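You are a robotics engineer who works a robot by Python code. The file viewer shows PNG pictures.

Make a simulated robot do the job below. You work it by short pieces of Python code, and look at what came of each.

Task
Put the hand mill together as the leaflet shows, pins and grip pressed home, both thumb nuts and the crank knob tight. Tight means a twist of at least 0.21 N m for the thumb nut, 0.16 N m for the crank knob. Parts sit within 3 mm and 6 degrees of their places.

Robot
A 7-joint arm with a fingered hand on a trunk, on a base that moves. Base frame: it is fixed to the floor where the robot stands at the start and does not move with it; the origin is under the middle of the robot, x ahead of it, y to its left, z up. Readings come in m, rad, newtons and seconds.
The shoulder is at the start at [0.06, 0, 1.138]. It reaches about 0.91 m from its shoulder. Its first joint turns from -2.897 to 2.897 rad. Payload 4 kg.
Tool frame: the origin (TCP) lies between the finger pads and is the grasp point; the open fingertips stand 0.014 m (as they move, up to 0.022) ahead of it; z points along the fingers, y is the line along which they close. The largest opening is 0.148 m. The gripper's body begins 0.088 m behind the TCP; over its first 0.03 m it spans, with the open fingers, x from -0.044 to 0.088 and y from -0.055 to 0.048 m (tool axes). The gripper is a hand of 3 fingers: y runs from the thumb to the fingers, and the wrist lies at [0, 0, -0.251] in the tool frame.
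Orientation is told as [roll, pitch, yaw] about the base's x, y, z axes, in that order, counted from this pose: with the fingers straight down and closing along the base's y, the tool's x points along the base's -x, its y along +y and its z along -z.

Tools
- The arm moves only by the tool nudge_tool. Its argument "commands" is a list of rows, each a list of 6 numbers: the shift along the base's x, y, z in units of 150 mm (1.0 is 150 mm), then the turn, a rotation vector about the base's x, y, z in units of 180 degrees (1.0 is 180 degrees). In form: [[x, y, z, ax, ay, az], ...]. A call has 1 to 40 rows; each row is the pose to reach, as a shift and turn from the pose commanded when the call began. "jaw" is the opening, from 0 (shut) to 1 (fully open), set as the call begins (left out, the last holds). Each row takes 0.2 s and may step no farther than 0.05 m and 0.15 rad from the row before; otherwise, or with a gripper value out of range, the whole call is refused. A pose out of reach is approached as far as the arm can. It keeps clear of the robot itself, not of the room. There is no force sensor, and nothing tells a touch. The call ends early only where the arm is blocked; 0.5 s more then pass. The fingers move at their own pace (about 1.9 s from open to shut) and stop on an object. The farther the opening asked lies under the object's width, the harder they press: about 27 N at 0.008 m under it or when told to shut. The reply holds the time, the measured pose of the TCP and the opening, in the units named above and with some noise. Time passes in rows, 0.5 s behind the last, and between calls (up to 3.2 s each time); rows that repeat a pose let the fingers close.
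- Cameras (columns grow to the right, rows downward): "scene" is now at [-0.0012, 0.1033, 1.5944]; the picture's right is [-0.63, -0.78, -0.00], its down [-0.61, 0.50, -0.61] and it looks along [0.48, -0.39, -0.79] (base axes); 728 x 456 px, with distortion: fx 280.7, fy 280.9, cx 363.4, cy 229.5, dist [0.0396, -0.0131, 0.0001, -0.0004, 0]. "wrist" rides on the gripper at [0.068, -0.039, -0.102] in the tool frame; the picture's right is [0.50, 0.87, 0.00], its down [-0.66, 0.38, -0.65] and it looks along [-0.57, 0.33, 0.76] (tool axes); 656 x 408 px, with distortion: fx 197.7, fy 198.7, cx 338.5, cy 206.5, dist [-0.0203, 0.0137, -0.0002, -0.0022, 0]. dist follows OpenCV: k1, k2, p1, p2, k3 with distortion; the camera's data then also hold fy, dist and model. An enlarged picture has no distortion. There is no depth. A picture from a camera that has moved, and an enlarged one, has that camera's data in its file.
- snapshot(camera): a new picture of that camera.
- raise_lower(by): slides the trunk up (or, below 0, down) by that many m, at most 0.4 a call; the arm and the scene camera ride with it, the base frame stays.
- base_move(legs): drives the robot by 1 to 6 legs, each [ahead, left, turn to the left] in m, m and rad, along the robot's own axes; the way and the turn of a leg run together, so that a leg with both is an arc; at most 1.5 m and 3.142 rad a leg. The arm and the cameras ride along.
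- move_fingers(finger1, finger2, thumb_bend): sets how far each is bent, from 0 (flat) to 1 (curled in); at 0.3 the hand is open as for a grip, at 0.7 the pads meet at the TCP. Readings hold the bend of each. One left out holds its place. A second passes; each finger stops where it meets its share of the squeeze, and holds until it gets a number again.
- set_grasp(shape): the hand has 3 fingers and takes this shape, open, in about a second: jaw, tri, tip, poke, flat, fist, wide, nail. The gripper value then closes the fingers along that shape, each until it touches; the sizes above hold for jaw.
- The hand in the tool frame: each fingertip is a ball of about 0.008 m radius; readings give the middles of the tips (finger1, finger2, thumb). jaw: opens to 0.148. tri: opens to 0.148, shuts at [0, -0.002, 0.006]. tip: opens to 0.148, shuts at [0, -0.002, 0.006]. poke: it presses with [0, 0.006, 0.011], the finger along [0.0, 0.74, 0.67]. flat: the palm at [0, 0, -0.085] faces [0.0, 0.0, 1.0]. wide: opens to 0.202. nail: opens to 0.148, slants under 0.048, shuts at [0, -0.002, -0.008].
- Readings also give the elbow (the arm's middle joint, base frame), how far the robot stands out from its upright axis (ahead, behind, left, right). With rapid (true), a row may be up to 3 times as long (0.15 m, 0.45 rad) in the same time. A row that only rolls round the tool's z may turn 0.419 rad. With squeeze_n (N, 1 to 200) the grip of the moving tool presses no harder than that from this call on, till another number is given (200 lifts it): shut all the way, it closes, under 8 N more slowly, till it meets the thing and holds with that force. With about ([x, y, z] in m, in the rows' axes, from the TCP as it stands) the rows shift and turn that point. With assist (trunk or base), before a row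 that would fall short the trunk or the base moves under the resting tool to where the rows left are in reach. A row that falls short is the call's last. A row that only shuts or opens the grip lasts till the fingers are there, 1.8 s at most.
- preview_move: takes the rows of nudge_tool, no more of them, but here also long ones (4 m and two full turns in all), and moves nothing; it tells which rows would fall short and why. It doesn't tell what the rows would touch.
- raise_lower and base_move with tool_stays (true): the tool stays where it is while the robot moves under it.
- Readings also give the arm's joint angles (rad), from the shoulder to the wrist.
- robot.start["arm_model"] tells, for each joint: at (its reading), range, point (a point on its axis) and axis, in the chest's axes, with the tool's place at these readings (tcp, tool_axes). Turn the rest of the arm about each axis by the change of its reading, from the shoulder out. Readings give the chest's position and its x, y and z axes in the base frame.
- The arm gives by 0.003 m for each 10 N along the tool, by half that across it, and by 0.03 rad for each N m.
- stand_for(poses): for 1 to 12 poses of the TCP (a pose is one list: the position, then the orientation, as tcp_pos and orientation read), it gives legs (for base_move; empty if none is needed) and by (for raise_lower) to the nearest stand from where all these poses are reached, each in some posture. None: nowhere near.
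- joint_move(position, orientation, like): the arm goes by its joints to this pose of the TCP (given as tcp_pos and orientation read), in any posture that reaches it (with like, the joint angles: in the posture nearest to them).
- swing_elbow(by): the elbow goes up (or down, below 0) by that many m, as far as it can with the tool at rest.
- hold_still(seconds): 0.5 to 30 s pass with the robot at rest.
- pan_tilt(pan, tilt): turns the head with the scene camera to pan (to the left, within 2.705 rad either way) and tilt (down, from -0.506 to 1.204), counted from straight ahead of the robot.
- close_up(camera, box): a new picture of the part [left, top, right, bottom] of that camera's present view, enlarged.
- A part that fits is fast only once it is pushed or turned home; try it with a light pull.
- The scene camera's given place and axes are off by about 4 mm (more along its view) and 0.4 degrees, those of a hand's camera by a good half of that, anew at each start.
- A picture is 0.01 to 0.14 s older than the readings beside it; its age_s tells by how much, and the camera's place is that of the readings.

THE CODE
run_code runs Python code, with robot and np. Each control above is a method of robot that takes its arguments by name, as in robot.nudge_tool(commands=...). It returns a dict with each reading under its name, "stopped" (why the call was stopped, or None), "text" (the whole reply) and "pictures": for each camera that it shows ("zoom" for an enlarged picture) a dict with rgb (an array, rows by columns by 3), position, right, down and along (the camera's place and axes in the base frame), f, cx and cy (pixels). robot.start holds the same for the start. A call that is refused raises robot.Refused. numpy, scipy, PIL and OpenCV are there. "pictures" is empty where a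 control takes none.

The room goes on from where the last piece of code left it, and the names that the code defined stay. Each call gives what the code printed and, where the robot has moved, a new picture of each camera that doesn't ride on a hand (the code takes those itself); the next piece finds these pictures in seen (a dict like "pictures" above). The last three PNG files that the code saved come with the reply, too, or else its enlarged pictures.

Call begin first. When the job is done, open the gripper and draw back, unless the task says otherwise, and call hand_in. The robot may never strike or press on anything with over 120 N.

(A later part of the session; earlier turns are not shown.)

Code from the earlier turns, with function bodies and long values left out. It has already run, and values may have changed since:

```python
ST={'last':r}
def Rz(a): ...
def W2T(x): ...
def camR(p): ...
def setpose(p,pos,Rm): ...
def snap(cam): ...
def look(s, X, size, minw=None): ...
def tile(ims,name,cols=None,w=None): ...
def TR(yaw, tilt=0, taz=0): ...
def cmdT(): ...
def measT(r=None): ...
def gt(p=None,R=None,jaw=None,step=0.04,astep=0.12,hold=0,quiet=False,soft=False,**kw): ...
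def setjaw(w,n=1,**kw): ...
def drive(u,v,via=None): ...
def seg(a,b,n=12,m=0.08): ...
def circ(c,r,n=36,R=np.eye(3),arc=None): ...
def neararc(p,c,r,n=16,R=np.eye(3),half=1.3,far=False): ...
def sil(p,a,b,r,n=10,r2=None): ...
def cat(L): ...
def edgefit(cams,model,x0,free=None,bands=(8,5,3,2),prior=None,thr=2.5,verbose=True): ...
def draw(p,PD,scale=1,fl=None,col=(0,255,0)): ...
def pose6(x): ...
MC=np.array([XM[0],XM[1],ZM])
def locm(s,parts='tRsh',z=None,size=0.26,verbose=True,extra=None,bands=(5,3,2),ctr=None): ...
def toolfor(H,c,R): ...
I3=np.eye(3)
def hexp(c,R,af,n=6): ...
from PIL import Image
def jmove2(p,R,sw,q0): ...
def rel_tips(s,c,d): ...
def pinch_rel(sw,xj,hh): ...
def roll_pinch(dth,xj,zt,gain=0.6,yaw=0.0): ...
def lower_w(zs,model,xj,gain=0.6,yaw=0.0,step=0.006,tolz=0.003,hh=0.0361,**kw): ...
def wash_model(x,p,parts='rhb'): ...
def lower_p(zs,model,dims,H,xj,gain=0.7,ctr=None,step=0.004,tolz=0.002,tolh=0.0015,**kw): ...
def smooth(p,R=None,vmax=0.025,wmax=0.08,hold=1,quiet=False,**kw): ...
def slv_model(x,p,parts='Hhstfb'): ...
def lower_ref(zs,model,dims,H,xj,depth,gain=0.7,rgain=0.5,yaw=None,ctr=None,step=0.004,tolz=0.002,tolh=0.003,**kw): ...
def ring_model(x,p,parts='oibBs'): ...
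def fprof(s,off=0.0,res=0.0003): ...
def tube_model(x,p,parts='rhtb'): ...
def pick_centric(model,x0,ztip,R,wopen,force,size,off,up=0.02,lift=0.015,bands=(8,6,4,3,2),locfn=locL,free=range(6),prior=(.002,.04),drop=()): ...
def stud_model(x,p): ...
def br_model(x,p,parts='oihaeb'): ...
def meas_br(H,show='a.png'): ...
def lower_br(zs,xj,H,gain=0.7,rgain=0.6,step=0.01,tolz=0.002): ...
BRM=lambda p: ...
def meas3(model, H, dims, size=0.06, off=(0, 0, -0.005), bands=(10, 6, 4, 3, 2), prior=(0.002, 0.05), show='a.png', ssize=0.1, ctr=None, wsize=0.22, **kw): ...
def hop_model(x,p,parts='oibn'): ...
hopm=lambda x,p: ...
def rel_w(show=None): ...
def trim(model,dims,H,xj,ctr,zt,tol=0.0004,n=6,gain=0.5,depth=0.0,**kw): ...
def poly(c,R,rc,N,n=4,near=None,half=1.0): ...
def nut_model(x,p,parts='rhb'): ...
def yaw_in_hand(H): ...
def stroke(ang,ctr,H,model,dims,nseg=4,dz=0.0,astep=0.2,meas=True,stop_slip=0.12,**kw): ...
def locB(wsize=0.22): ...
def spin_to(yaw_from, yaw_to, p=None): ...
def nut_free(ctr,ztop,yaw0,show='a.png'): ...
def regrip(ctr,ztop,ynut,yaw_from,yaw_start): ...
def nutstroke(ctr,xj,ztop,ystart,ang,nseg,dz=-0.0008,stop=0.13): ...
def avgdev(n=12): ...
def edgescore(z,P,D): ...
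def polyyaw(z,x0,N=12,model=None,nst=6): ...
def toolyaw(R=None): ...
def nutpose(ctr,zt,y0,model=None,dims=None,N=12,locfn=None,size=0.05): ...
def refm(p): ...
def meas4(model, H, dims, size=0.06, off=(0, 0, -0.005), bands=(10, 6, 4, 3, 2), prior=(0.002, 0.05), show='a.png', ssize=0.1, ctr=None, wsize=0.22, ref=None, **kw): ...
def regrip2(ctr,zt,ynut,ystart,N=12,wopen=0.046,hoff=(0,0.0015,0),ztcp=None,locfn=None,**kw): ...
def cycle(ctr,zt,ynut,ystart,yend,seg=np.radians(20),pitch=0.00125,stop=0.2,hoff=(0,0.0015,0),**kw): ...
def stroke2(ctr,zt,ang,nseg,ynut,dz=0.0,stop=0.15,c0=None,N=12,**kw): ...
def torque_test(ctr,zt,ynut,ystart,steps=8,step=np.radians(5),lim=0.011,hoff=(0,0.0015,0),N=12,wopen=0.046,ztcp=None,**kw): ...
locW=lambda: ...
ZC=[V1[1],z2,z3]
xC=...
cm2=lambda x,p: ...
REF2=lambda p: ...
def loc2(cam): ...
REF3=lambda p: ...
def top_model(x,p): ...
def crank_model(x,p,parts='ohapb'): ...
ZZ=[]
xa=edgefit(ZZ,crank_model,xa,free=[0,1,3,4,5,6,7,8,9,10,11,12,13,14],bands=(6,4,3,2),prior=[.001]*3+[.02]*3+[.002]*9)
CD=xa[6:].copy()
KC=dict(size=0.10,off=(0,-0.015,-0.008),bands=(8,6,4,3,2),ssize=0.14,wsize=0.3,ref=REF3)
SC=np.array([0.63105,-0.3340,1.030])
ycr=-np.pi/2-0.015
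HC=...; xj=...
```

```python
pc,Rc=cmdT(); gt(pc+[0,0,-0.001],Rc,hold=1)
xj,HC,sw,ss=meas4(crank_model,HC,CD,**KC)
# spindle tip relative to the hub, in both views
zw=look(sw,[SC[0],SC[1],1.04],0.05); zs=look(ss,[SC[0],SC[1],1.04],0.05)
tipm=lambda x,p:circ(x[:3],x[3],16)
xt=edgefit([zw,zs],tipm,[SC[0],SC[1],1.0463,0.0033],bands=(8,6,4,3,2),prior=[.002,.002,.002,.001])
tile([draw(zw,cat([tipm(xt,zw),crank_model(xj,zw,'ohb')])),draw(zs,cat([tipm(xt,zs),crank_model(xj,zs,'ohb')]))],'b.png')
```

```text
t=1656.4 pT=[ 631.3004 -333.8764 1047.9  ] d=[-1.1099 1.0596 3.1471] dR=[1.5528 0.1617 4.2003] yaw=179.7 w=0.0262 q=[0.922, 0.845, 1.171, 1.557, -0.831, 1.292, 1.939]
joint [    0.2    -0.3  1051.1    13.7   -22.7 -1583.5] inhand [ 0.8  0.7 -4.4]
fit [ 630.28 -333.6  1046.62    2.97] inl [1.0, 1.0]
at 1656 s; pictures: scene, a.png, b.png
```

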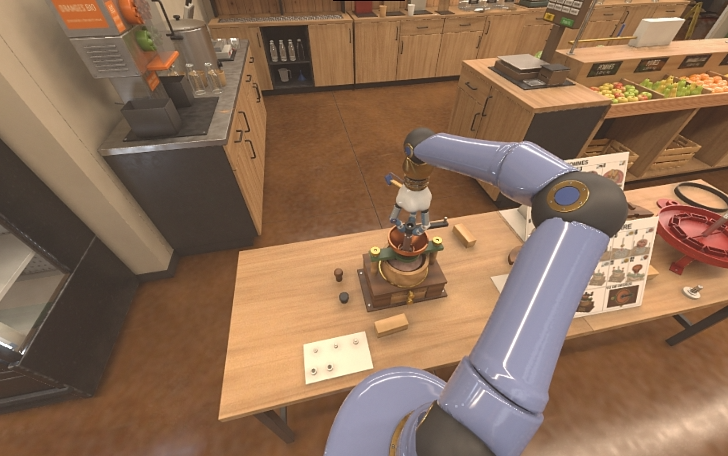

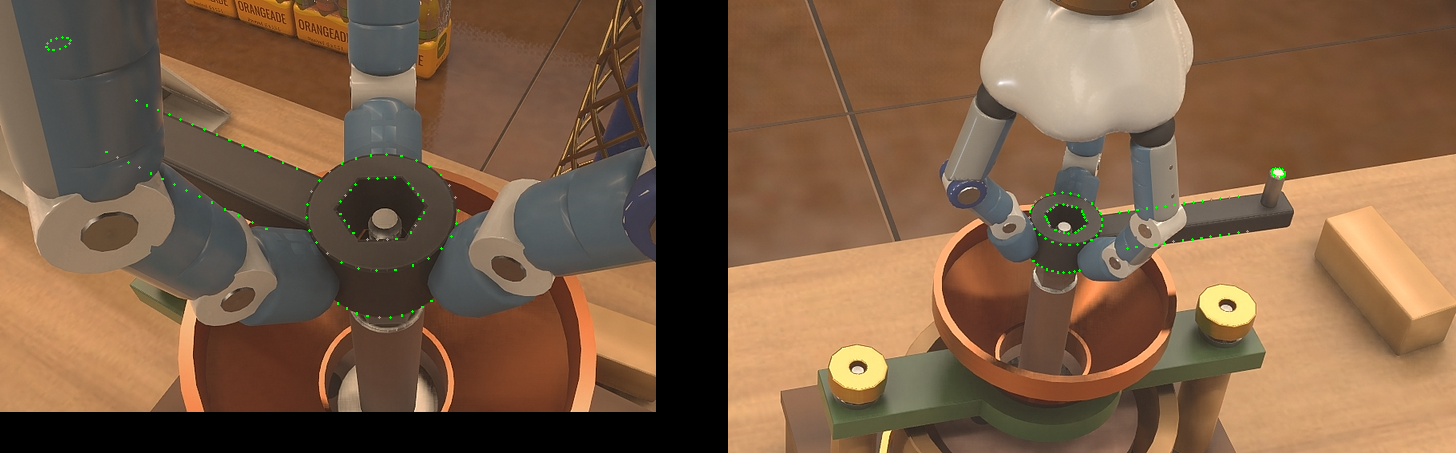

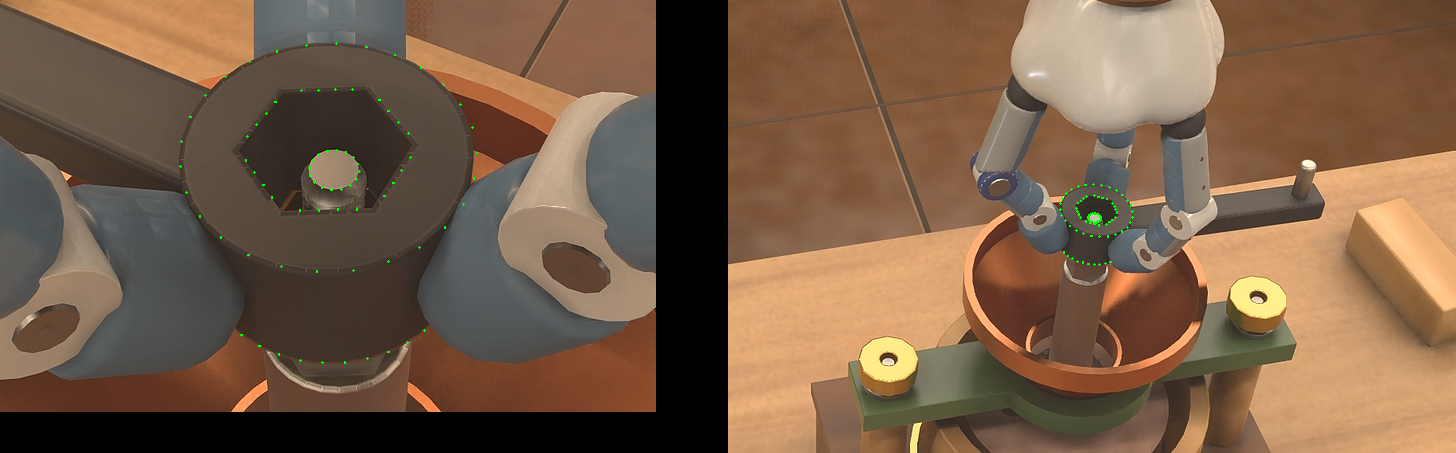

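```python
pc,Rc=cmdT(); gt(pc+[-0.0006,0.0009,0.0015],Rc,hold=1)
xj,HC,sw,ss=meas4(crank_model,HC,CD,**KC)
pc,Rc=cmdT(); c0=pc+Rc@HC[0]
for a in [0.04,-0.04,0.0]:
    r=gt(c0+Rz(a)@(pc-c0),Rz(a)@Rc,astep=0.03,hold=1)
    if (measT()[0]-cmdT()[0])[2]<0.0007: break
xj,HC,sw,ss=meas4(crank_model,HC,CD,**KC)
```

```text
t=1657.3 pT=[ 631.2153 -332.8602 1046.6  ] d=[-0.595  1.1758 0.3471] dR=[1.553 0.1602 2.2003] yaw=179.6 w=0.026 q=[0.923, 0.841, 1.173, 1.562, -0.829, 1.29, 1.941]
joint [   -0.5     0.4  1051.1    11.2   -28.7 -1585. ] inhand [ 0.7  0.8 -4.2]
t=1658.4 pT=[ 630.6536 -333.4386 1046.3  ] d=[-1.1311 0.6258 0.0471] dR=[0.4508 3.1881 1.1934] yaw=-178.2 w=0.0257 q=[0.923, 0.845, 1.175, 1.562, -0.836, 1.292, 1.906]
joint [   -0.1     0.7  1049.7     1.6   -21.8 -1541.5] inhand [ 0.8  0.4 -4. ]
at 1658 s; pictures: scene, a.png
```

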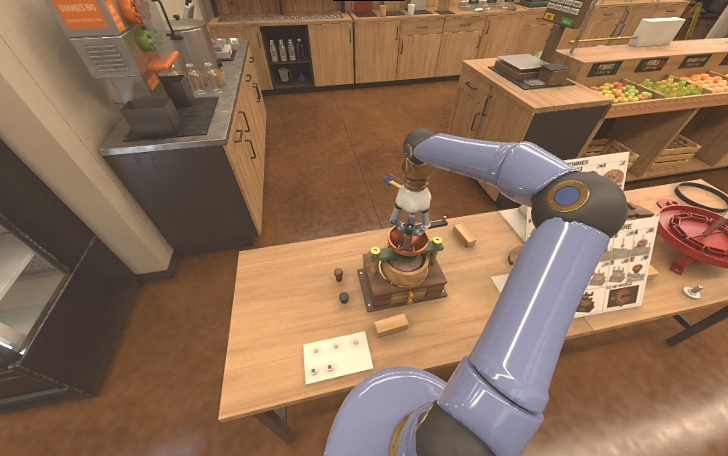

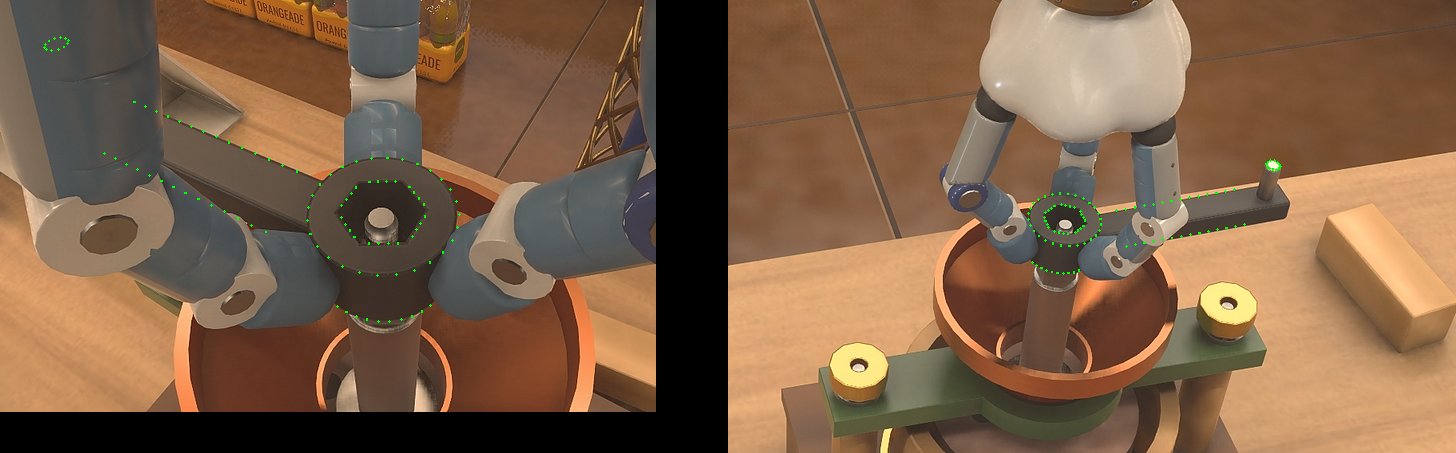

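```python
SC2=np.array([0.6305,-0.3336,1.030])
xj,HC=lower_ref(list(np.arange(1.0475,1.026,-0.002)),crank_model,CD,HC,xj,0.019,ctr=SC2,yaw=-np.pi/2+0.01,gain=0.2,rgain=0.1,step=0.003,tolz=0.0018,**KC)
```

```text
joint [    0.1     0.6  1047.7     1.2   -21.1 -1541.5] inhand [ 0.8  0.4 -4. ]
   want 1047.5 d [-1.5  1.1  0.1] mouth off [0.5 0.4]
joint [    0.3     0.5  1045.6     4.5   -18.3 -1542.4] inhand [ 0.7  0.4 -4. ]
   want 1045.5 d [-0.   0.8  0.1] mouth off [0.6 0.4]
joint [    0.3    -0.3  1043.7     8.1   -12.4 -1551.4] inhand [ 0.7  0.4 -3.9]
   want 1043.5 d [ 0.   0.3 -0.1] mouth off [ 0.5 -0.4]
joint [    0.3    -0.1  1041.7    -0.8   -16.  -1553.3] inhand [ 0.7  0.3 -4. ]
   want 1041.5 d [-0.5  0.3  0. ] mouth off [ 0.6 -0.4]
joint [    0.3    -0.   1039.8    -1.2   -16.4 -1553.5] inhand [ 0.6  0.2 -4. ]
   want 1039.5 d [-0.3  1.2  1.5] mouth off [ 0.6 -0.3]
joint [    0.      0.6  1036.2     6.1    -6.4 -1553.1] inhand [ 0.7  0.5 -3.8]
   want 1037.5 d [ 0.2  1.2 -0.8] mouth off [0.1 0.5]
joint [    0.1    -0.2  1035.3     6.6    -8.5 -1553.4] inhand [ 0.7  0.4 -3.9]
   want 1035.5 d [-0.6  0.6 -0.4] mouth off [ 0.2 -0.3]
joint [   -0.9    -0.   1033.7     6.8   -16.5 -1553.3] inhand [ 0.6  0.5 -3.9]
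   want 1033.5 d [-2.   0.9 -0.4] mouth off [-0.6 -0.1]
joint [   -0.7     0.2  1031.7     5.4   -24.6 -1552.7] inhand [ 0.5  0.4 -3.9]
   want 1031.5 d [-1.5  1.3  0.9] mouth off [-0.3  0.1]
joint [   -0.6     0.1  1031.5     1.    -29.1 -1552.3] inhand [ 0.4  0.5 -4. ]
   want 1029.5 d [-1.4  1.3  2.8] mouth off [-0.1 -0.1]
STOP
at 1667 s; pictures: scene, a.png
```

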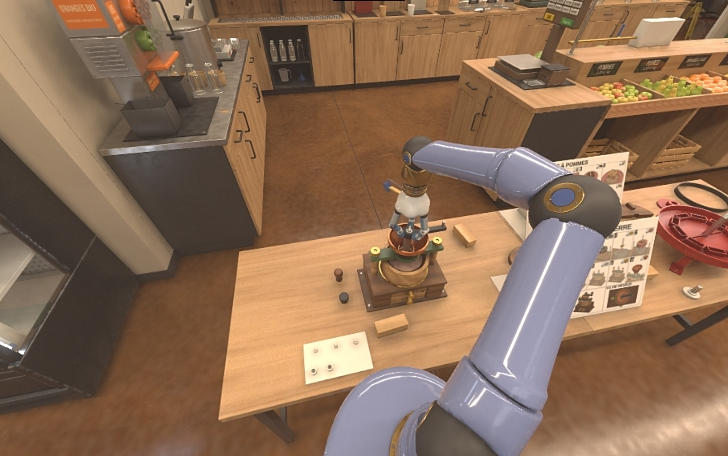

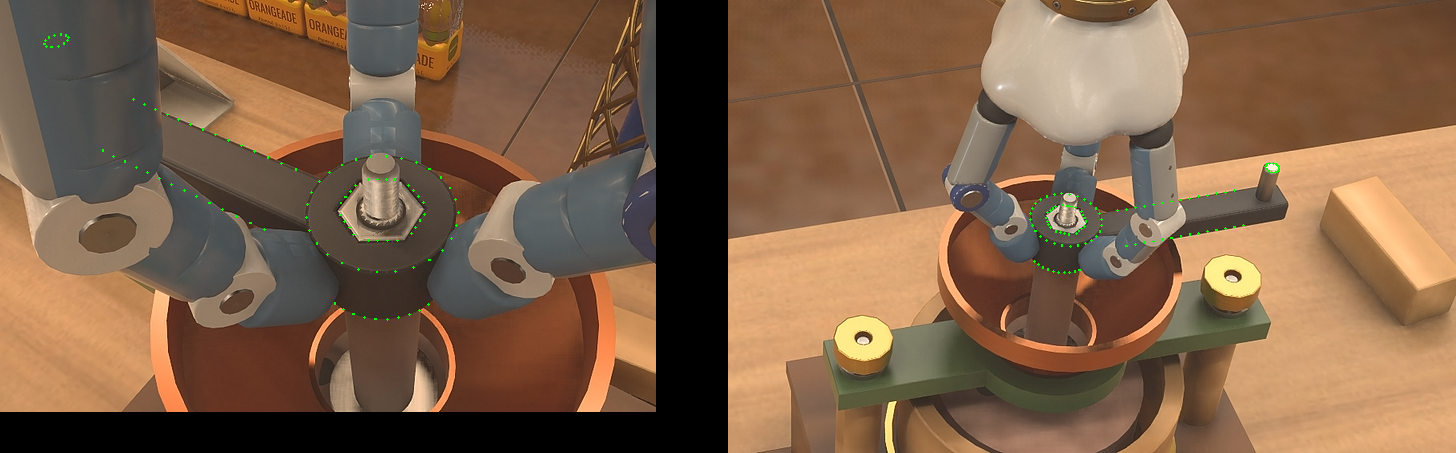

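```python
pc,Rc=cmdT(); gt(pc+[0,0,0.002],Rc,hold=1,quiet=True)
setjaw(0.055,n=4)
pc,Rc=cmdT(); smooth(pc+[0,0,0.055],Rc,vmax=0.012)
def loc2(cam,ref=None):
    return locm(snap(cam),parts='t',size=0.3,bands=(6,3,2),verbose=False,extra=ref or REF3,ctr=[MC[0],MC[1],0.95 if cam=='wrist' else 0.93])
smooth([0.63,-0.39,1.095],TR(np.radians(-200)),vmax=0.02)
sw,ss=loc2('wrist'),loc2('scene')
zw=look(sw,[MC[0],MC[1]-0.05,1.03],0.11); zs=look(ss,[MC[0],MC[1]-0.05,1.03],0.11)
xCF=edgefit([zw,zs],crank_model,xj,free=range(6),bands=(10,8,6,4,3,2),prior=[.002]*3+[.05]*3+[1]*9)
c,R=pose6(xCF); PIN=c+R@np.array([CD[6],0,CD[7]]); print('pin top',PIN)
tile([draw(zw,crank_model(xCF,zw)),draw(zs,crank_model(xCF,zs))],'a.png')
```

```text
t=1672.3 pT=[ 630.297 -333.6455 1082.1  ] d=[-1.1985 0.4484 -0.95 ] dR=[ 4.0519 -3.0277 4.3625] yaw=-178.6 w=0.0544 q=[0.92, 0.812, 1.208, 1.492, -0.796, 1.382, 1.88]
t=1674.3 pT=[ 629.3286 -389.087 1093.7  ] d=[-0.6714 0.913 -1.3  ] dR=[-2.8177 1.0298 -2.6268] yaw=159.8 w=0.0544 q=[0.981, 0.798, 1.14, 1.407, -0.724, 1.391, 2.077]
fit [  629.8   -334.48  1031.67    25.27   -32.19 -1545.05    17.06    10.42    19.14     7.94     9.71    18.24   103.99    11.84     3.17] inl [0.6, 0.57]
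pin top [ 0.6321 -0.4387  1.041 ]
at 1674 s; pictures: scene, a.png
```

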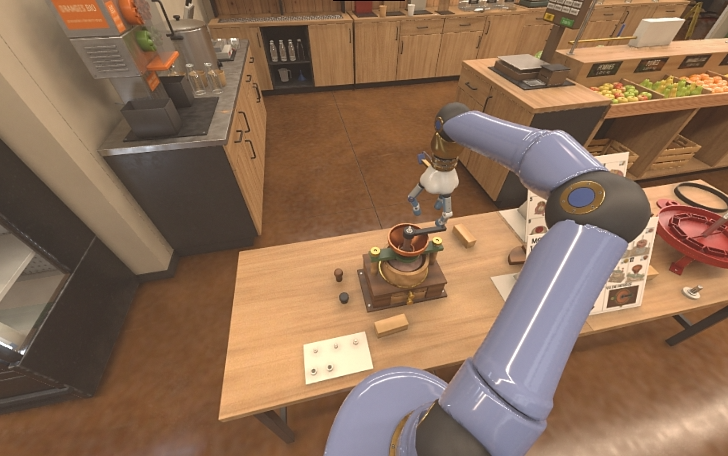

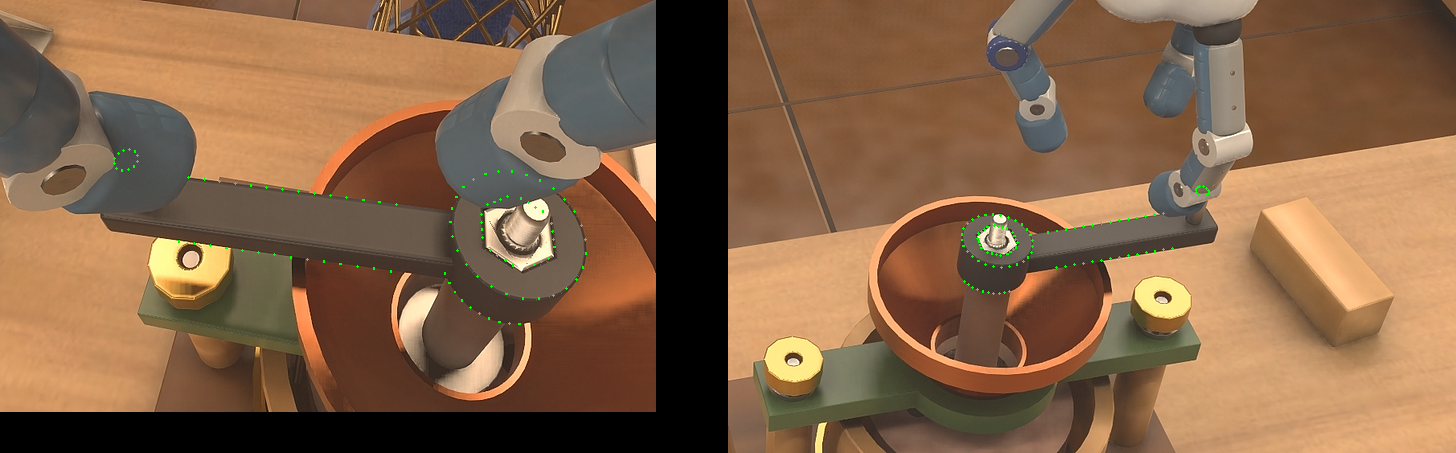

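```python
Rg=TR(np.radians(-180))
smooth([0.66,-0.13,1.10],Rg,vmax=0.035)
smooth([0.70,-0.115,0.90],Rg,vmax=0.03)
sw=snap('wrist'); ss=loc2('scene')
zw=look(sw,[0.69,-0.125,0.79],0.09); zs=look(ss,[0.65,-0.125,0.79],0.09)
tile([Image.fromarray(sw['rgb']).rotate(180),Image.fromarray(zw['rgb']).rotate(180),zs],'b.png',cols=2)
G1=(zw,zs)
```

```text
t=1677.4 pT=[ 659.558 -128.8054 1101.8  ] d=[-0.442  1.1946 1.8  ] dR=[ 0.   0.   -2.6927] yaw=179.8 w=0.0544 q=[0.447, 0.831, 1.155, 1.333, -0.75, 1.443, 2.227]
t=1679.9 pT=[ 699.0635 -113.1396 900.2  ] d=[-0.9365 1.8604 0.2  ] dR=[-2.   0.0027 -2.6927] yaw=179.8 w=0.0544 q=[0.309, 1.169, 0.962, 1.309, -0.974, 1.155, 2.302]
at 1680 s; pictures: scene, b.png
```

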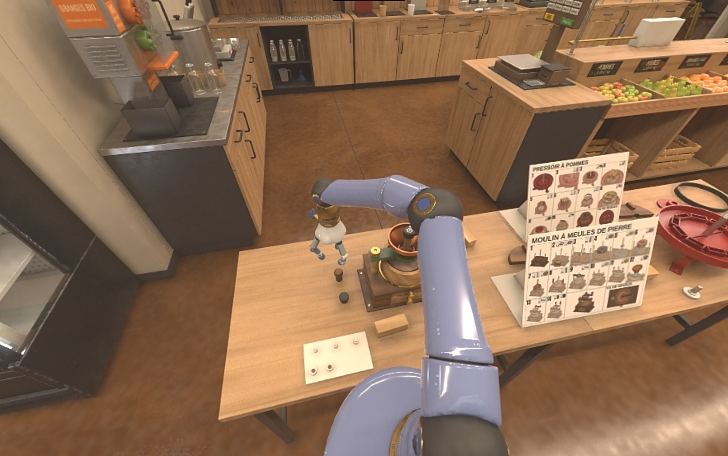

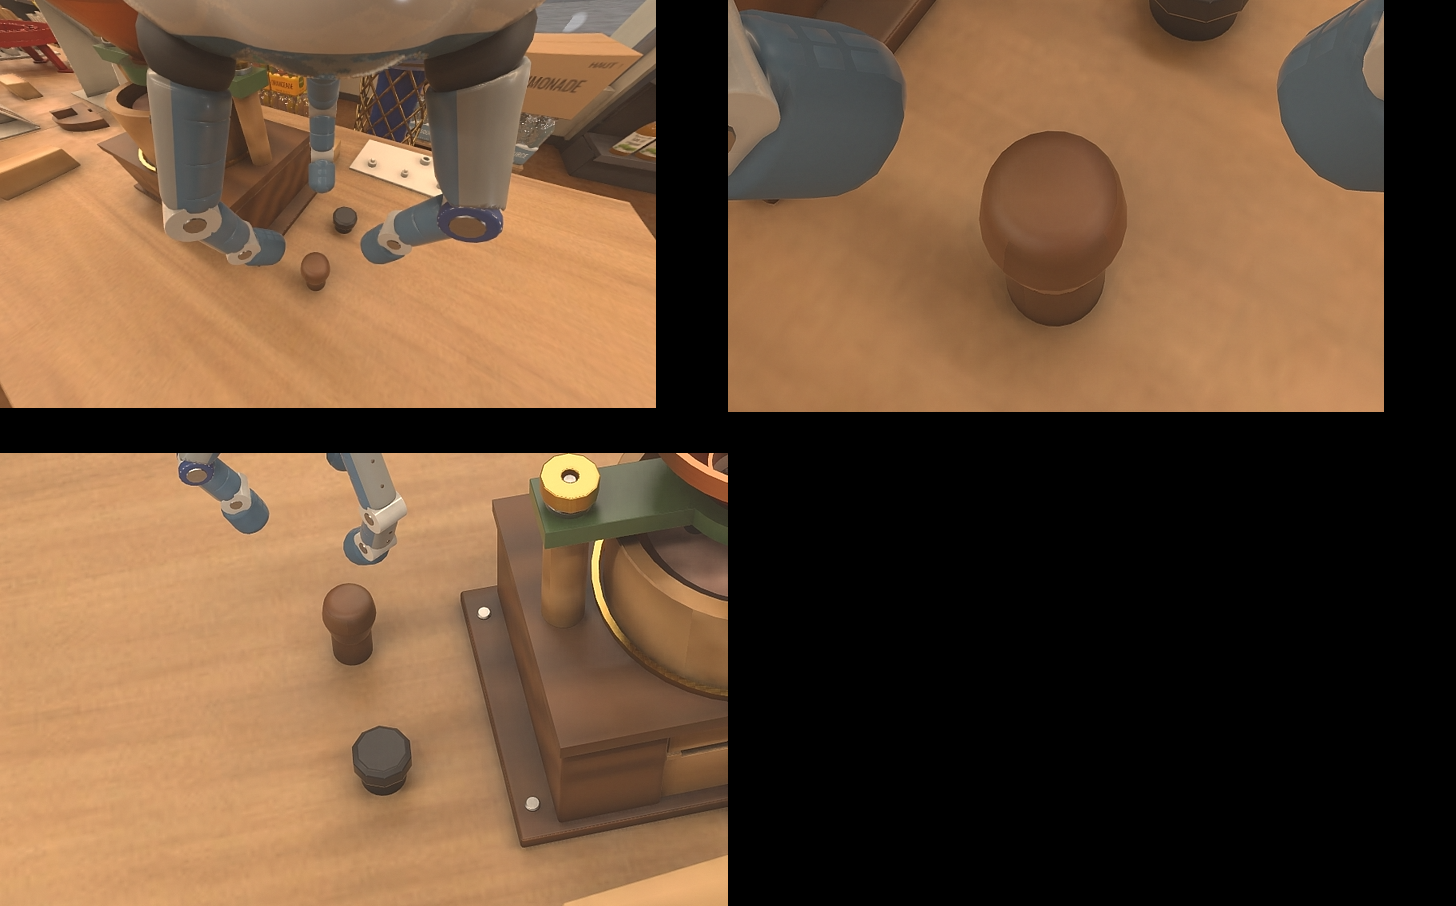

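```python
smooth([0.735,-0.10,0.825],Rg,vmax=0.02)
s2=snap('wrist'); z2=look(s2,[0.69,-0.125,0.79],0.075)
def hull_sil(p,c,R,prof,n=28,arc=(-2.3,2.3)):
    a=R[:,2]; cc=c+a*np.mean([z for r,z in prof]); d=cc-p['position']; d/=np.linalg.norm(d)
    up=a-d*(a@d); up/=np.linalg.norm(up); rt=np.cross(d,up); P=[];D=[]
    for t in np.linspace(arc[0],arc[1],n):
        nn=np.cos(t)*up+np.sin(t)*rt
        for it in range(2):
            h=nn-a*(nn@a); h/=np.linalg.norm(h)+1e-12
            Q=np.array([c+a*z+h*r for r,z in prof]); q=Q[np.argmax(Q@nn)]
            ray=q-p['position']; ray/=np.linalg.norm(ray); nn=nn-ray*(nn@ray); nn/=np.linalg.norm(nn)
        P.append(q); D.append(np.cross(ray,nn))
    return np.array(P),np.array(D)
def grip_model(x,p,parts='hsb'):
    c,R=pose6(x); r0,r1,z1,r2,z2,rs,L_=x[6:13]; a=R[:,2]; L=[]
    if 'h' in parts: L.append(hull_sil(p,c,R,[(r0,0),(r1,-z1),(r2,-z2)],arc=(-1.9,1.9)))
    if 's' in parts: L.append(sil(p,c-a*(L_-0.011),c-a*(L_-0.001),rs,4))
    if 'b' in parts: L.append(neararc(p,c-a*L_,rs,14,R,1.3))
    return cat(L)
xg=np.r_[0.690,-0.125,0.811,0,0,0,0.0095,0.0135,0.006,0.015,0.016,0.0118,0.051]
ZG=[G1[0],G1[1],z2]
xg=edgefit(ZG,grip_model,xg,free=[0,1,2,6,7,8,9,10,11,12],bands=(14,10,6,4,3,2),prior=[.003]*3+[.05]*3+[.002]*7)
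tile([draw(z,grip_model(xg,z)) for z in ZG],'b.png',cols=2)
```

```text
t=1681.6 pT=[734.1086 -98.969 826.9  ] d=[-0.8914 1.031  1.9  ] dR=[ 0.0027 2.   -2.6927] yaw=179.8 w=0.0544 q=[0.176, 1.388, 0.916, 1.019, -1.03, 1.148, 2.22]
fit [ 693.96 -123.6   813.13    0.      0.      0.      9.26   14.25    7.91   15.88   17.64   12.22   52.45] inl [0.72, 1.0, 0.36]
at 1682 s; pictures: scene, b.png
```

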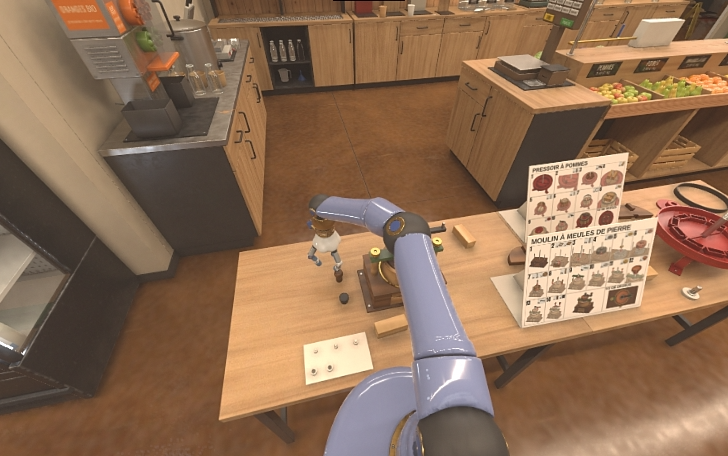

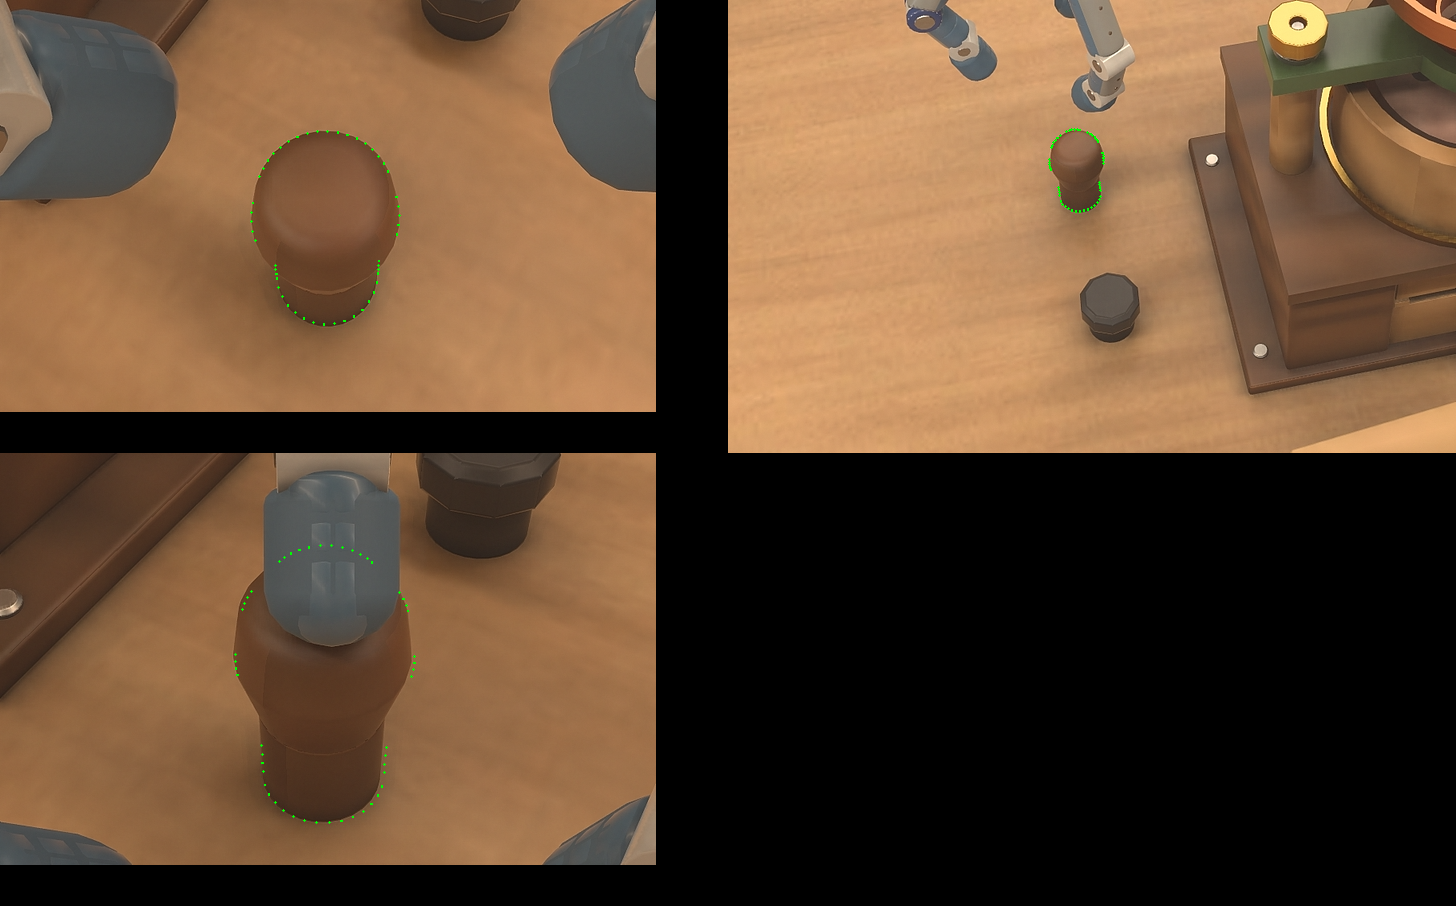

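```python
pc,Rc=cmdT(); gt(pc+[0,0,0.02],Rc,step=0.01,hold=1,quiet=True)
smooth([xg[0],xg[1],0.845],Rg,vmax=0.015)
s3=snap('wrist'); z3=look(s3,[xg[0],xg[1],0.79],0.075); ss=loc2('scene'); zs=look(ss,[0.69,-0.125,0.79],0.09)
xg2=edgefit([z3,zs],grip_model,xg,free=[0,1,2,6,7,8,9,10,11,12],bands=(10,6,4,3,2),prior=[.003]*3+[.05]*3+[.001]*7)
tile([draw(z,grip_model(xg2,z)) for z in [z3,zs]],'b.png',cols=2)
```

```text
t=1684.0 pT=[ 694.9012 -123.6036 844.8  ] d=[ 0.9454 -0.0058 -0.2  ] dR=[-0.0013 -1.   -2.6927] yaw=179.8 w=0.0544 q=[0.312, 1.248, 0.913, 1.328, -1.035, 1.065, 2.323]
fit [ 693.57 -124.37  813.73    0.      0.      0.      9.08   14.29    7.05   15.82   17.29   11.98   53.42] inl [1.0, 0.4]
at 1684 s; pictures: scene, b.png
```

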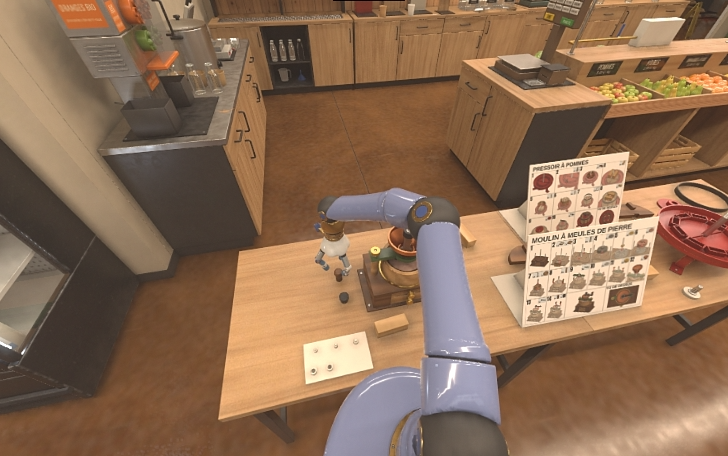

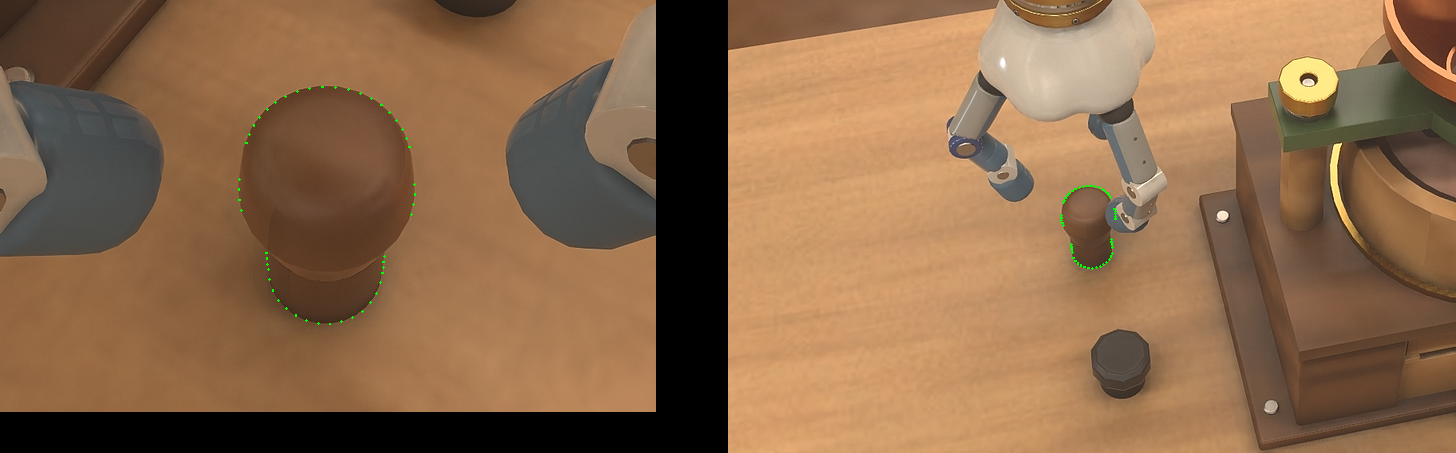

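```python
GD=xg2[6:].copy(); GD[6]=0.0532; xg2[2]=0.8132
xj,HG=pick_centric(grip_model,np.r_[xg2[:6],GD],0.797,Rg,0.054,20,0.08,(0,0,-0.025),up=0.025,lift=0.015,locfn=locW,bands=(10,6,4,3,2),free=range(5))
print(xj[:6]*1000)
```

```text
servo err [-0.16  1.56  0.84] [-3.3  1.5 -1.9]
 servo err [-0.55  1.69  0.03] [-2.6  1.8 -3.8]
 servo err [-0.91 -2.76 -2.6 ] [-2.6  2.9 -2.5]
 servo err [0.46 0.13 0.23] [-3.9  1.1 -3.5]
closed w 0.0285 [[ 17.4   9.9   6.7]
 [-17.7   9.9   4.7]
 [ -0.5 -20.2   5.7]]
fit [ 695.13 -123.71  813.91  -11.01   28.76    0.      9.08   14.29    7.05   15.82   17.29   11.98   53.2 ] inl [0.74]
fit [ 694.36 -123.7   830.22  -11.75   32.3     1.68    9.08   14.29    7.05   15.82   17.29   11.98   53.2 ] inl [0.72]
inhand [  1.0774  -0.7634 -10.7814]
[ 694.3601 -123.6985  830.2222  -11.7472   32.3029    1.6775]
at 1690 s; pictures: scene, b.png
```

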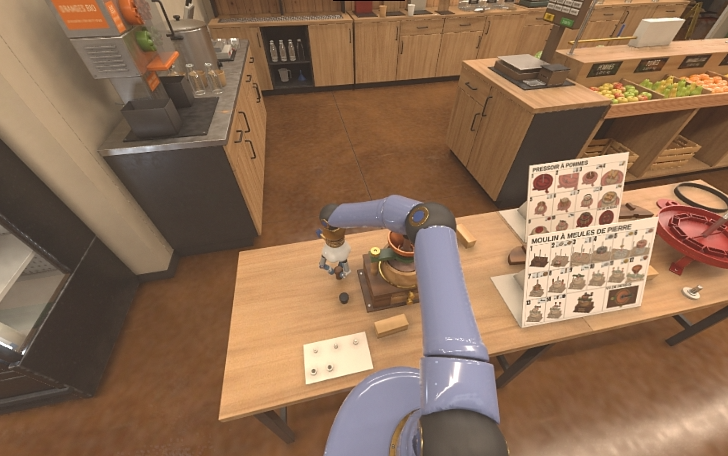

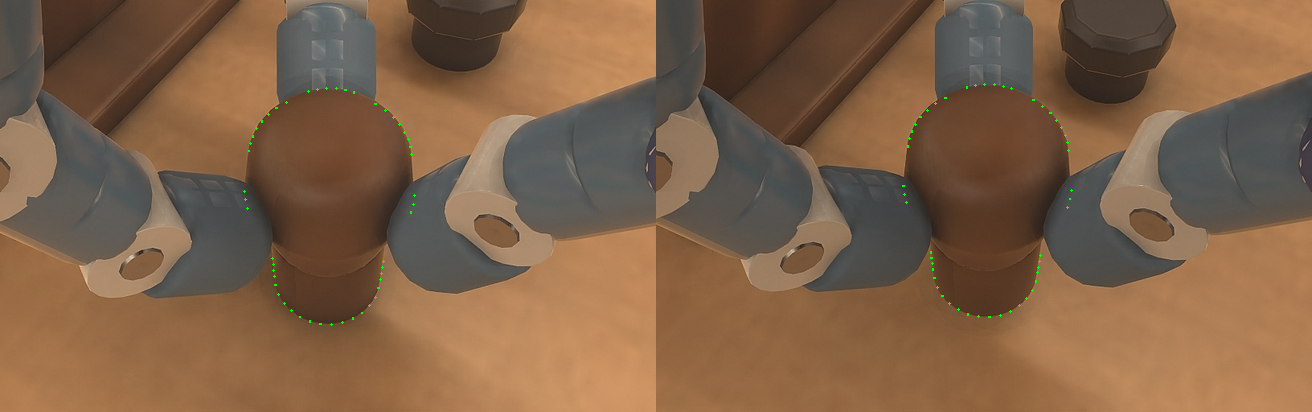

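```python
pc,Rc=cmdT(); smooth([pc[0],pc[1]+0.01,0.95],Rc,vmax=0.025)
smooth([0.68,-0.14,1.135],Rc,vmax=0.03)
drive(0.08,-0.31)
smooth([0.632,-0.44,1.135],Rg,vmax=0.03); print(W2T(ST['last']['elbow']))
sw,ss=loc2('wrist'),loc2('scene')
zw=look(sw,[MC[0],MC[1]-0.06,1.03],0.11); zs=look(ss,[MC[0],MC[1]-0.06,1.03],0.11)
xCF=edgefit([zw,zs],crank_model,xCF,free=range(6),bands=(10,8,6,4,3,2),prior=[.002]*3+[.05]*3+[1]*9)
c,R=pose6(xCF); PIN=c+R@np.array([CD[6],0,CD[7]]); print('pin top',PIN)
tile([draw(zw,crank_model(xCF,zw)),draw(zs,crank_model(xCF,zs))],'a.png')
```

```text
t=1692.2 pT=[ 694.4923 -114.2504 953.6  ] d=[ 0.4561 -0.0149 3.6  ] dR=[-1.9997 1.0007 -0.6917] yaw=180.0 w=0.0284 q=[0.335, 1.086, 1.018, 1.321, -0.927, 1.23, 2.292]
t=1694.4 pT=[ 678.2632 -138.0835 1137.4  ] d=[-1.7368 1.9165 2.4  ] dR=[-1.9997 1.0007 -0.6917] yaw=180.0 w=0.0275 q=[0.398, 0.841, 1.147, 1.159, -0.749, 1.559, 2.15]
robot [ 0.0803 -0.3096  1.1526] head 0.0005260826677820907 None t=1695.8 pT=[ 678.4938 -221.4886 1137.6  ] d=[0. 0. 0.] dR=[0. 0. 0.] yaw=-179.4 w=0.0275 q=[0.396, 0.843, 1.145, 1.154, -0.749, 1.56, 2.15]
t=1698.7 pT=[ 632.375 -440.768 1134.7 ] d=[ 0.375 -0.768 -0.3 ] dR=[-0.9957 -2.0022 4.3063] yaw=-179.8 w=0.0275 q=[0.955, 0.763, 1.211, 1.363, -0.707, 1.478, 1.782]
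[ 0.3091 -0.4876  1.387 ]
fit [  629.98  -334.1   1031.67    22.13   -29.51 -1549.21    17.06    10.42    19.14     7.94     9.71    18.24   103.99    11.84     3.17] inl [0.62, 0.62]
pin top [ 0.6319 -0.4383  1.0413]
at 1699 s; pictures: scene, a.png
```

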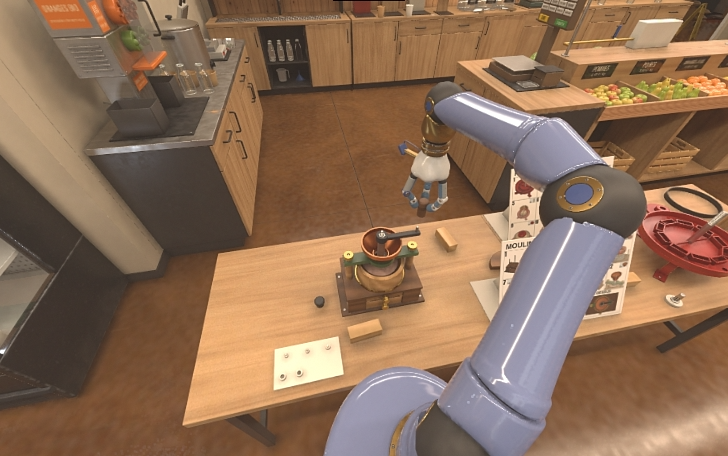

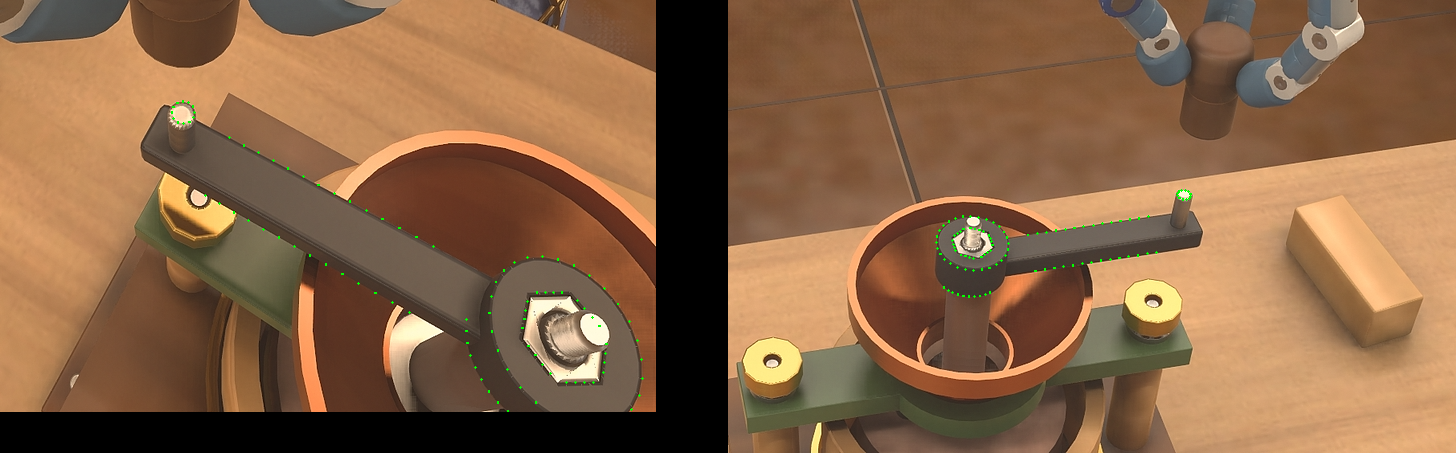

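```python
KG=dict(size=0.09,off=(0,0,-0.04),bands=(8,6,4,3,2),ssize=0.12,wsize=0.3,ref=REF3,ctr=None)
def pin_model2(x,p):
    c,R=pose6(x); a=R[:,2]
    return cat([circ(c,x[7],14,R),sil(p,c-a*0.004,c-a*0.018,x[6],8)])
xP=np.r_[PIN,0.022,-0.01,0,0.0039,0.003]
def meas_gp(H,xP,show='a.png'):
    xj,H,sw,ss=meas4(grip_model,H,GD,show=None,**{k:v for k,v in KG.items() if k!='ctr'})
    zw=look(sw,xP[:3]+[0,0,0.01],0.06); zs=look(ss,xP[:3]+[0,0,0.01],0.06)
    xp=edgefit([zw,zs],pin_model2,xP,free=[0,1,2,3,4,6,7],bands=(8,6,4,3,2),prior=[.002]*3+[.02]*3+[.0005]*2)
    c,R=pose6(xj); e=c-R[:,2]*GD[6]; print('mouth-pin',((e-xp[:3])*1000).round(2))
    tile([draw(z,cat([pin_model2(xp,z),grip_model(xj,z)])) for z in(zw,zs)],show)
    return xj,H,xp
p,R=toolfor(HG,[PIN[0],PIN[1],1.0413+0.018+GD[6]],I3@Rz(xj[5])); smooth(p,R,vmax=0.01)
xj,HG,xP=meas_gp(HG,xP)
```

```text
t=1700.3 pT=[ 630.7876 -437.7914 1101.8  ] d=[-0.3752 1.1763 0.1155] dR=[-0.8444 -3.5942 -1.0049] yaw=179.9 w=0.0275 q=[0.995, 0.778, 1.211, 1.478, -0.731, 1.354, 1.824]
joint [  -1.8 -103.2 1110.1   11.9  -19.4    2.7] inhand [-0.2  0.1 -9.1]
fit [ 632.79 -438.59 1039.81   26.32   -1.97    0.      3.98    2.91] inl [0.53, 0.9]
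mouth-pin [-3.03  2.15 17.13]
at 1700 s; pictures: scene, a.png
```

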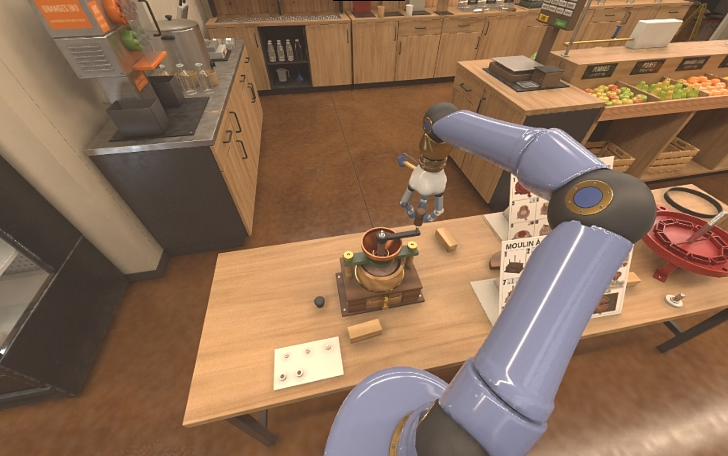

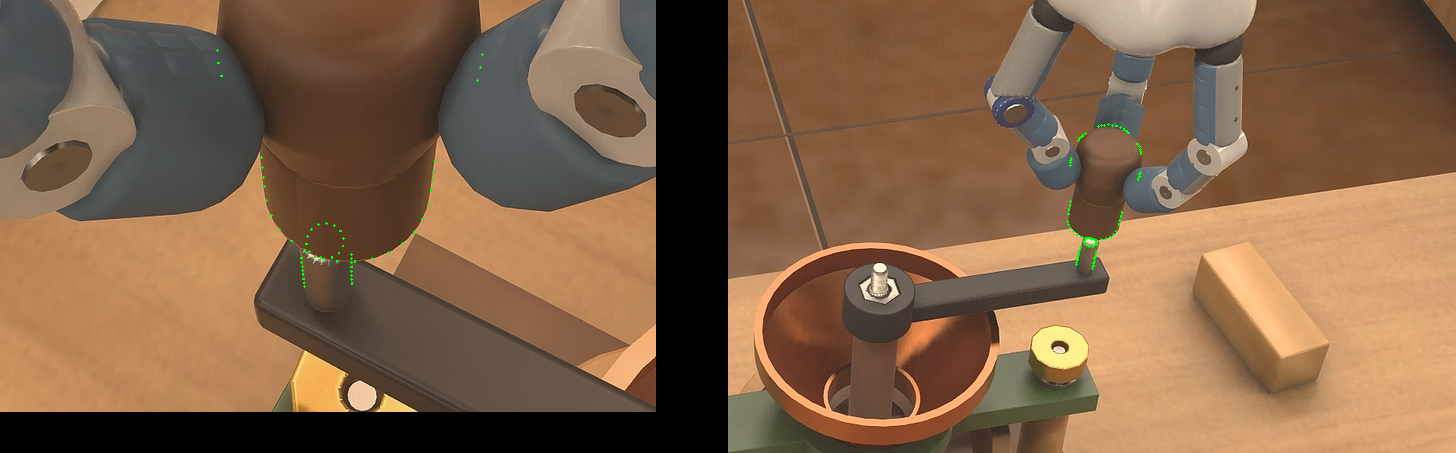

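```python
pc,Rc=cmdT(); smooth(pc+[0.001,-0.001,0.012],Rz(np.radians(42))@Rc,vmax=0.01,wmax=0.1); print(W2T(ST['last']['elbow']))
xP=np.r_[PIN,0.022,-0.01,0,0.0039,0.003]
xj,HG,xP=meas_gp(HG,xP)
```

```text
t=1703.1 pT=[ 629.8378 -437.0246 1113.5  ] d=[-2.325  2.943 -0.1845] dR=[ 0.4409 -1.7472 -2.857 ] yaw=-138.3 w=0.0275 q=[1.023, 0.871, 1.354, 1.426, -0.822, 1.477, 1.136]
[ 0.3086 -0.5129  1.3621]
joint [  -1.1 -104.1 1122.5   21.5   -1.2  732.6] inhand [ 0.2 -0.1 -9.4]
fit [ 632.89 -438.75 1040.57   38.55   -0.96    0.      4.03    2.98] inl [0.7, 0.9]
mouth-pin [-3.41  2.01 28.74]
at 1703 s; pictures: scene, a.png
```

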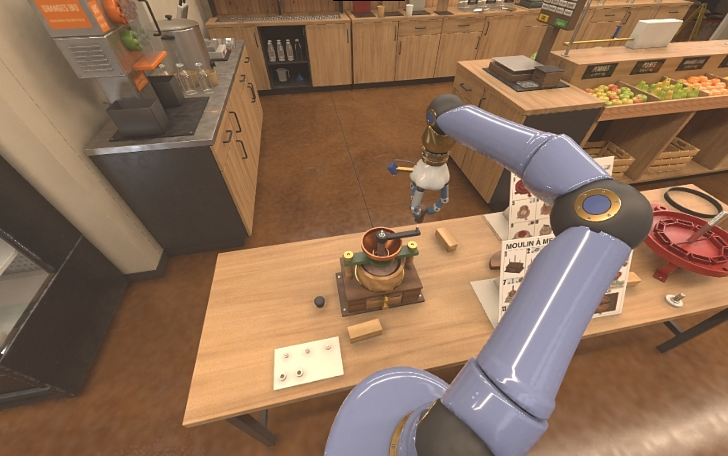

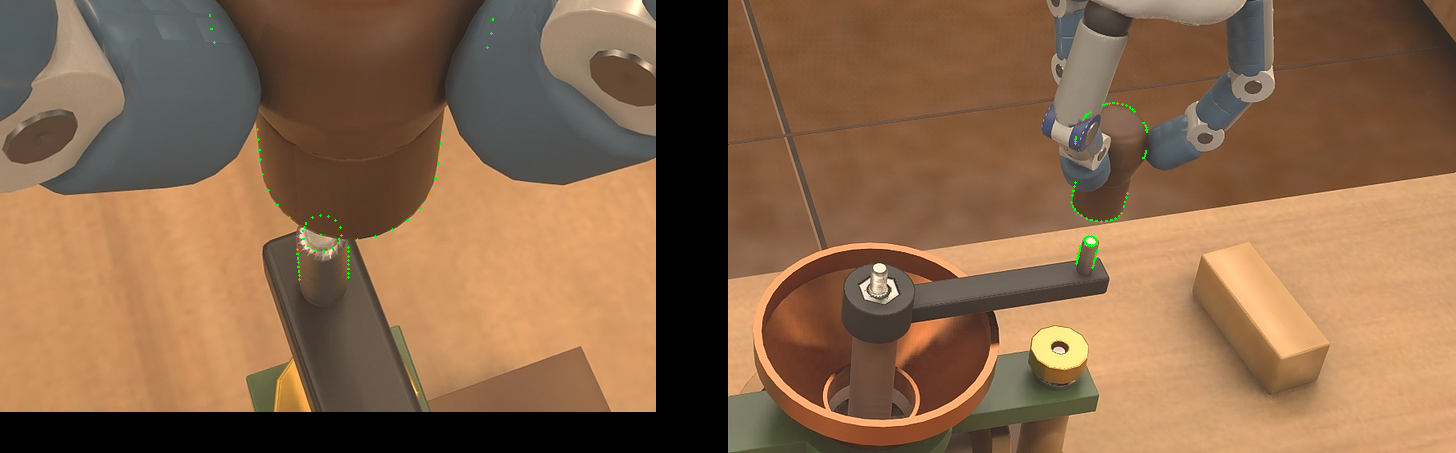

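```python
PT=np.array([0.63285,-0.4387,1.0405]); KG.pop('ctr',None)
xj,HG=lower_ref([PT[2]+GD[6]+h for h in(0.016,0.008,0.004)],grip_model,GD,HG,xj,GD[6],ctr=PT,gain=0.8,rgain=0.0,step=0.004,tolz=0.003,**KG)
xj,HG=trim(grip_model,GD,HG,xj,PT,PT[2]+GD[6]+0.003,depth=GD[6],**KG)
xj,HG,xp=meas_gp(HG,xP,show='b.png')
```

```text
joint [   2.1 -106.2 1108.9   34.4    5.9  734.1] inhand [-0.   0.5 -9.1]
   want 1109.7 d [-2.1  2.3 -0.8] mouth off [-0.6  0.5]
joint [   2.4 -107.1 1102.6   35.8    4.1  733.4] inhand [-0.2  0.6 -8.9]
   want 1101.7 d [-1.   1.3  0.6] mouth off [-0.2 -0.4]
joint [   2.9 -106.8 1097.7   34.1   -1.5  734.2] inhand [-0.4  0.3 -8.3]
   want 1097.7 d [-2.7  1.7 -0.5] mouth off [ 0.6 -0.1]
joint [   3.  -106.9 1097.3   39.5    3.8  734.4] inhand [-0.6  0.5 -8.2]
joint [   1.9 -107.4 1096.9   37.3   11.1  734.7] inhand [-0.2  0.7 -9. ]
joint [   3.  -107.8 1096.8   40.9    8.9  733.8] inhand [-0.4  0.8 -8.7]
joint [   2.3 -106.4 1097.4   36.9    8.4  734. ] inhand [-0.1  0.6 -9.1]
joint [   2.3 -107.1 1097.2   39.2    6.5  732.5] inhand [-0.2  0.6 -8.9]
joint [   3.6 -107.8 1096.5   32.7   11.5  734.8] inhand [ 0.1  0.5 -9.3]
trimmed [ 0.65 -1.21] z 1.0965360383601905
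joint [   3.7 -107.8 1096.6   32.3   12.   734.8] inhand [ 0.2  0.4 -9.3]
fit [ 632.83 -438.39 1036.78   34.43   13.55    0.      3.91    3.97] inl [0.13, 0.63]
mouth-pin [ 0.66 -1.47  6.64]
at 1709 s; pictures: scene, a.png, b.png
```

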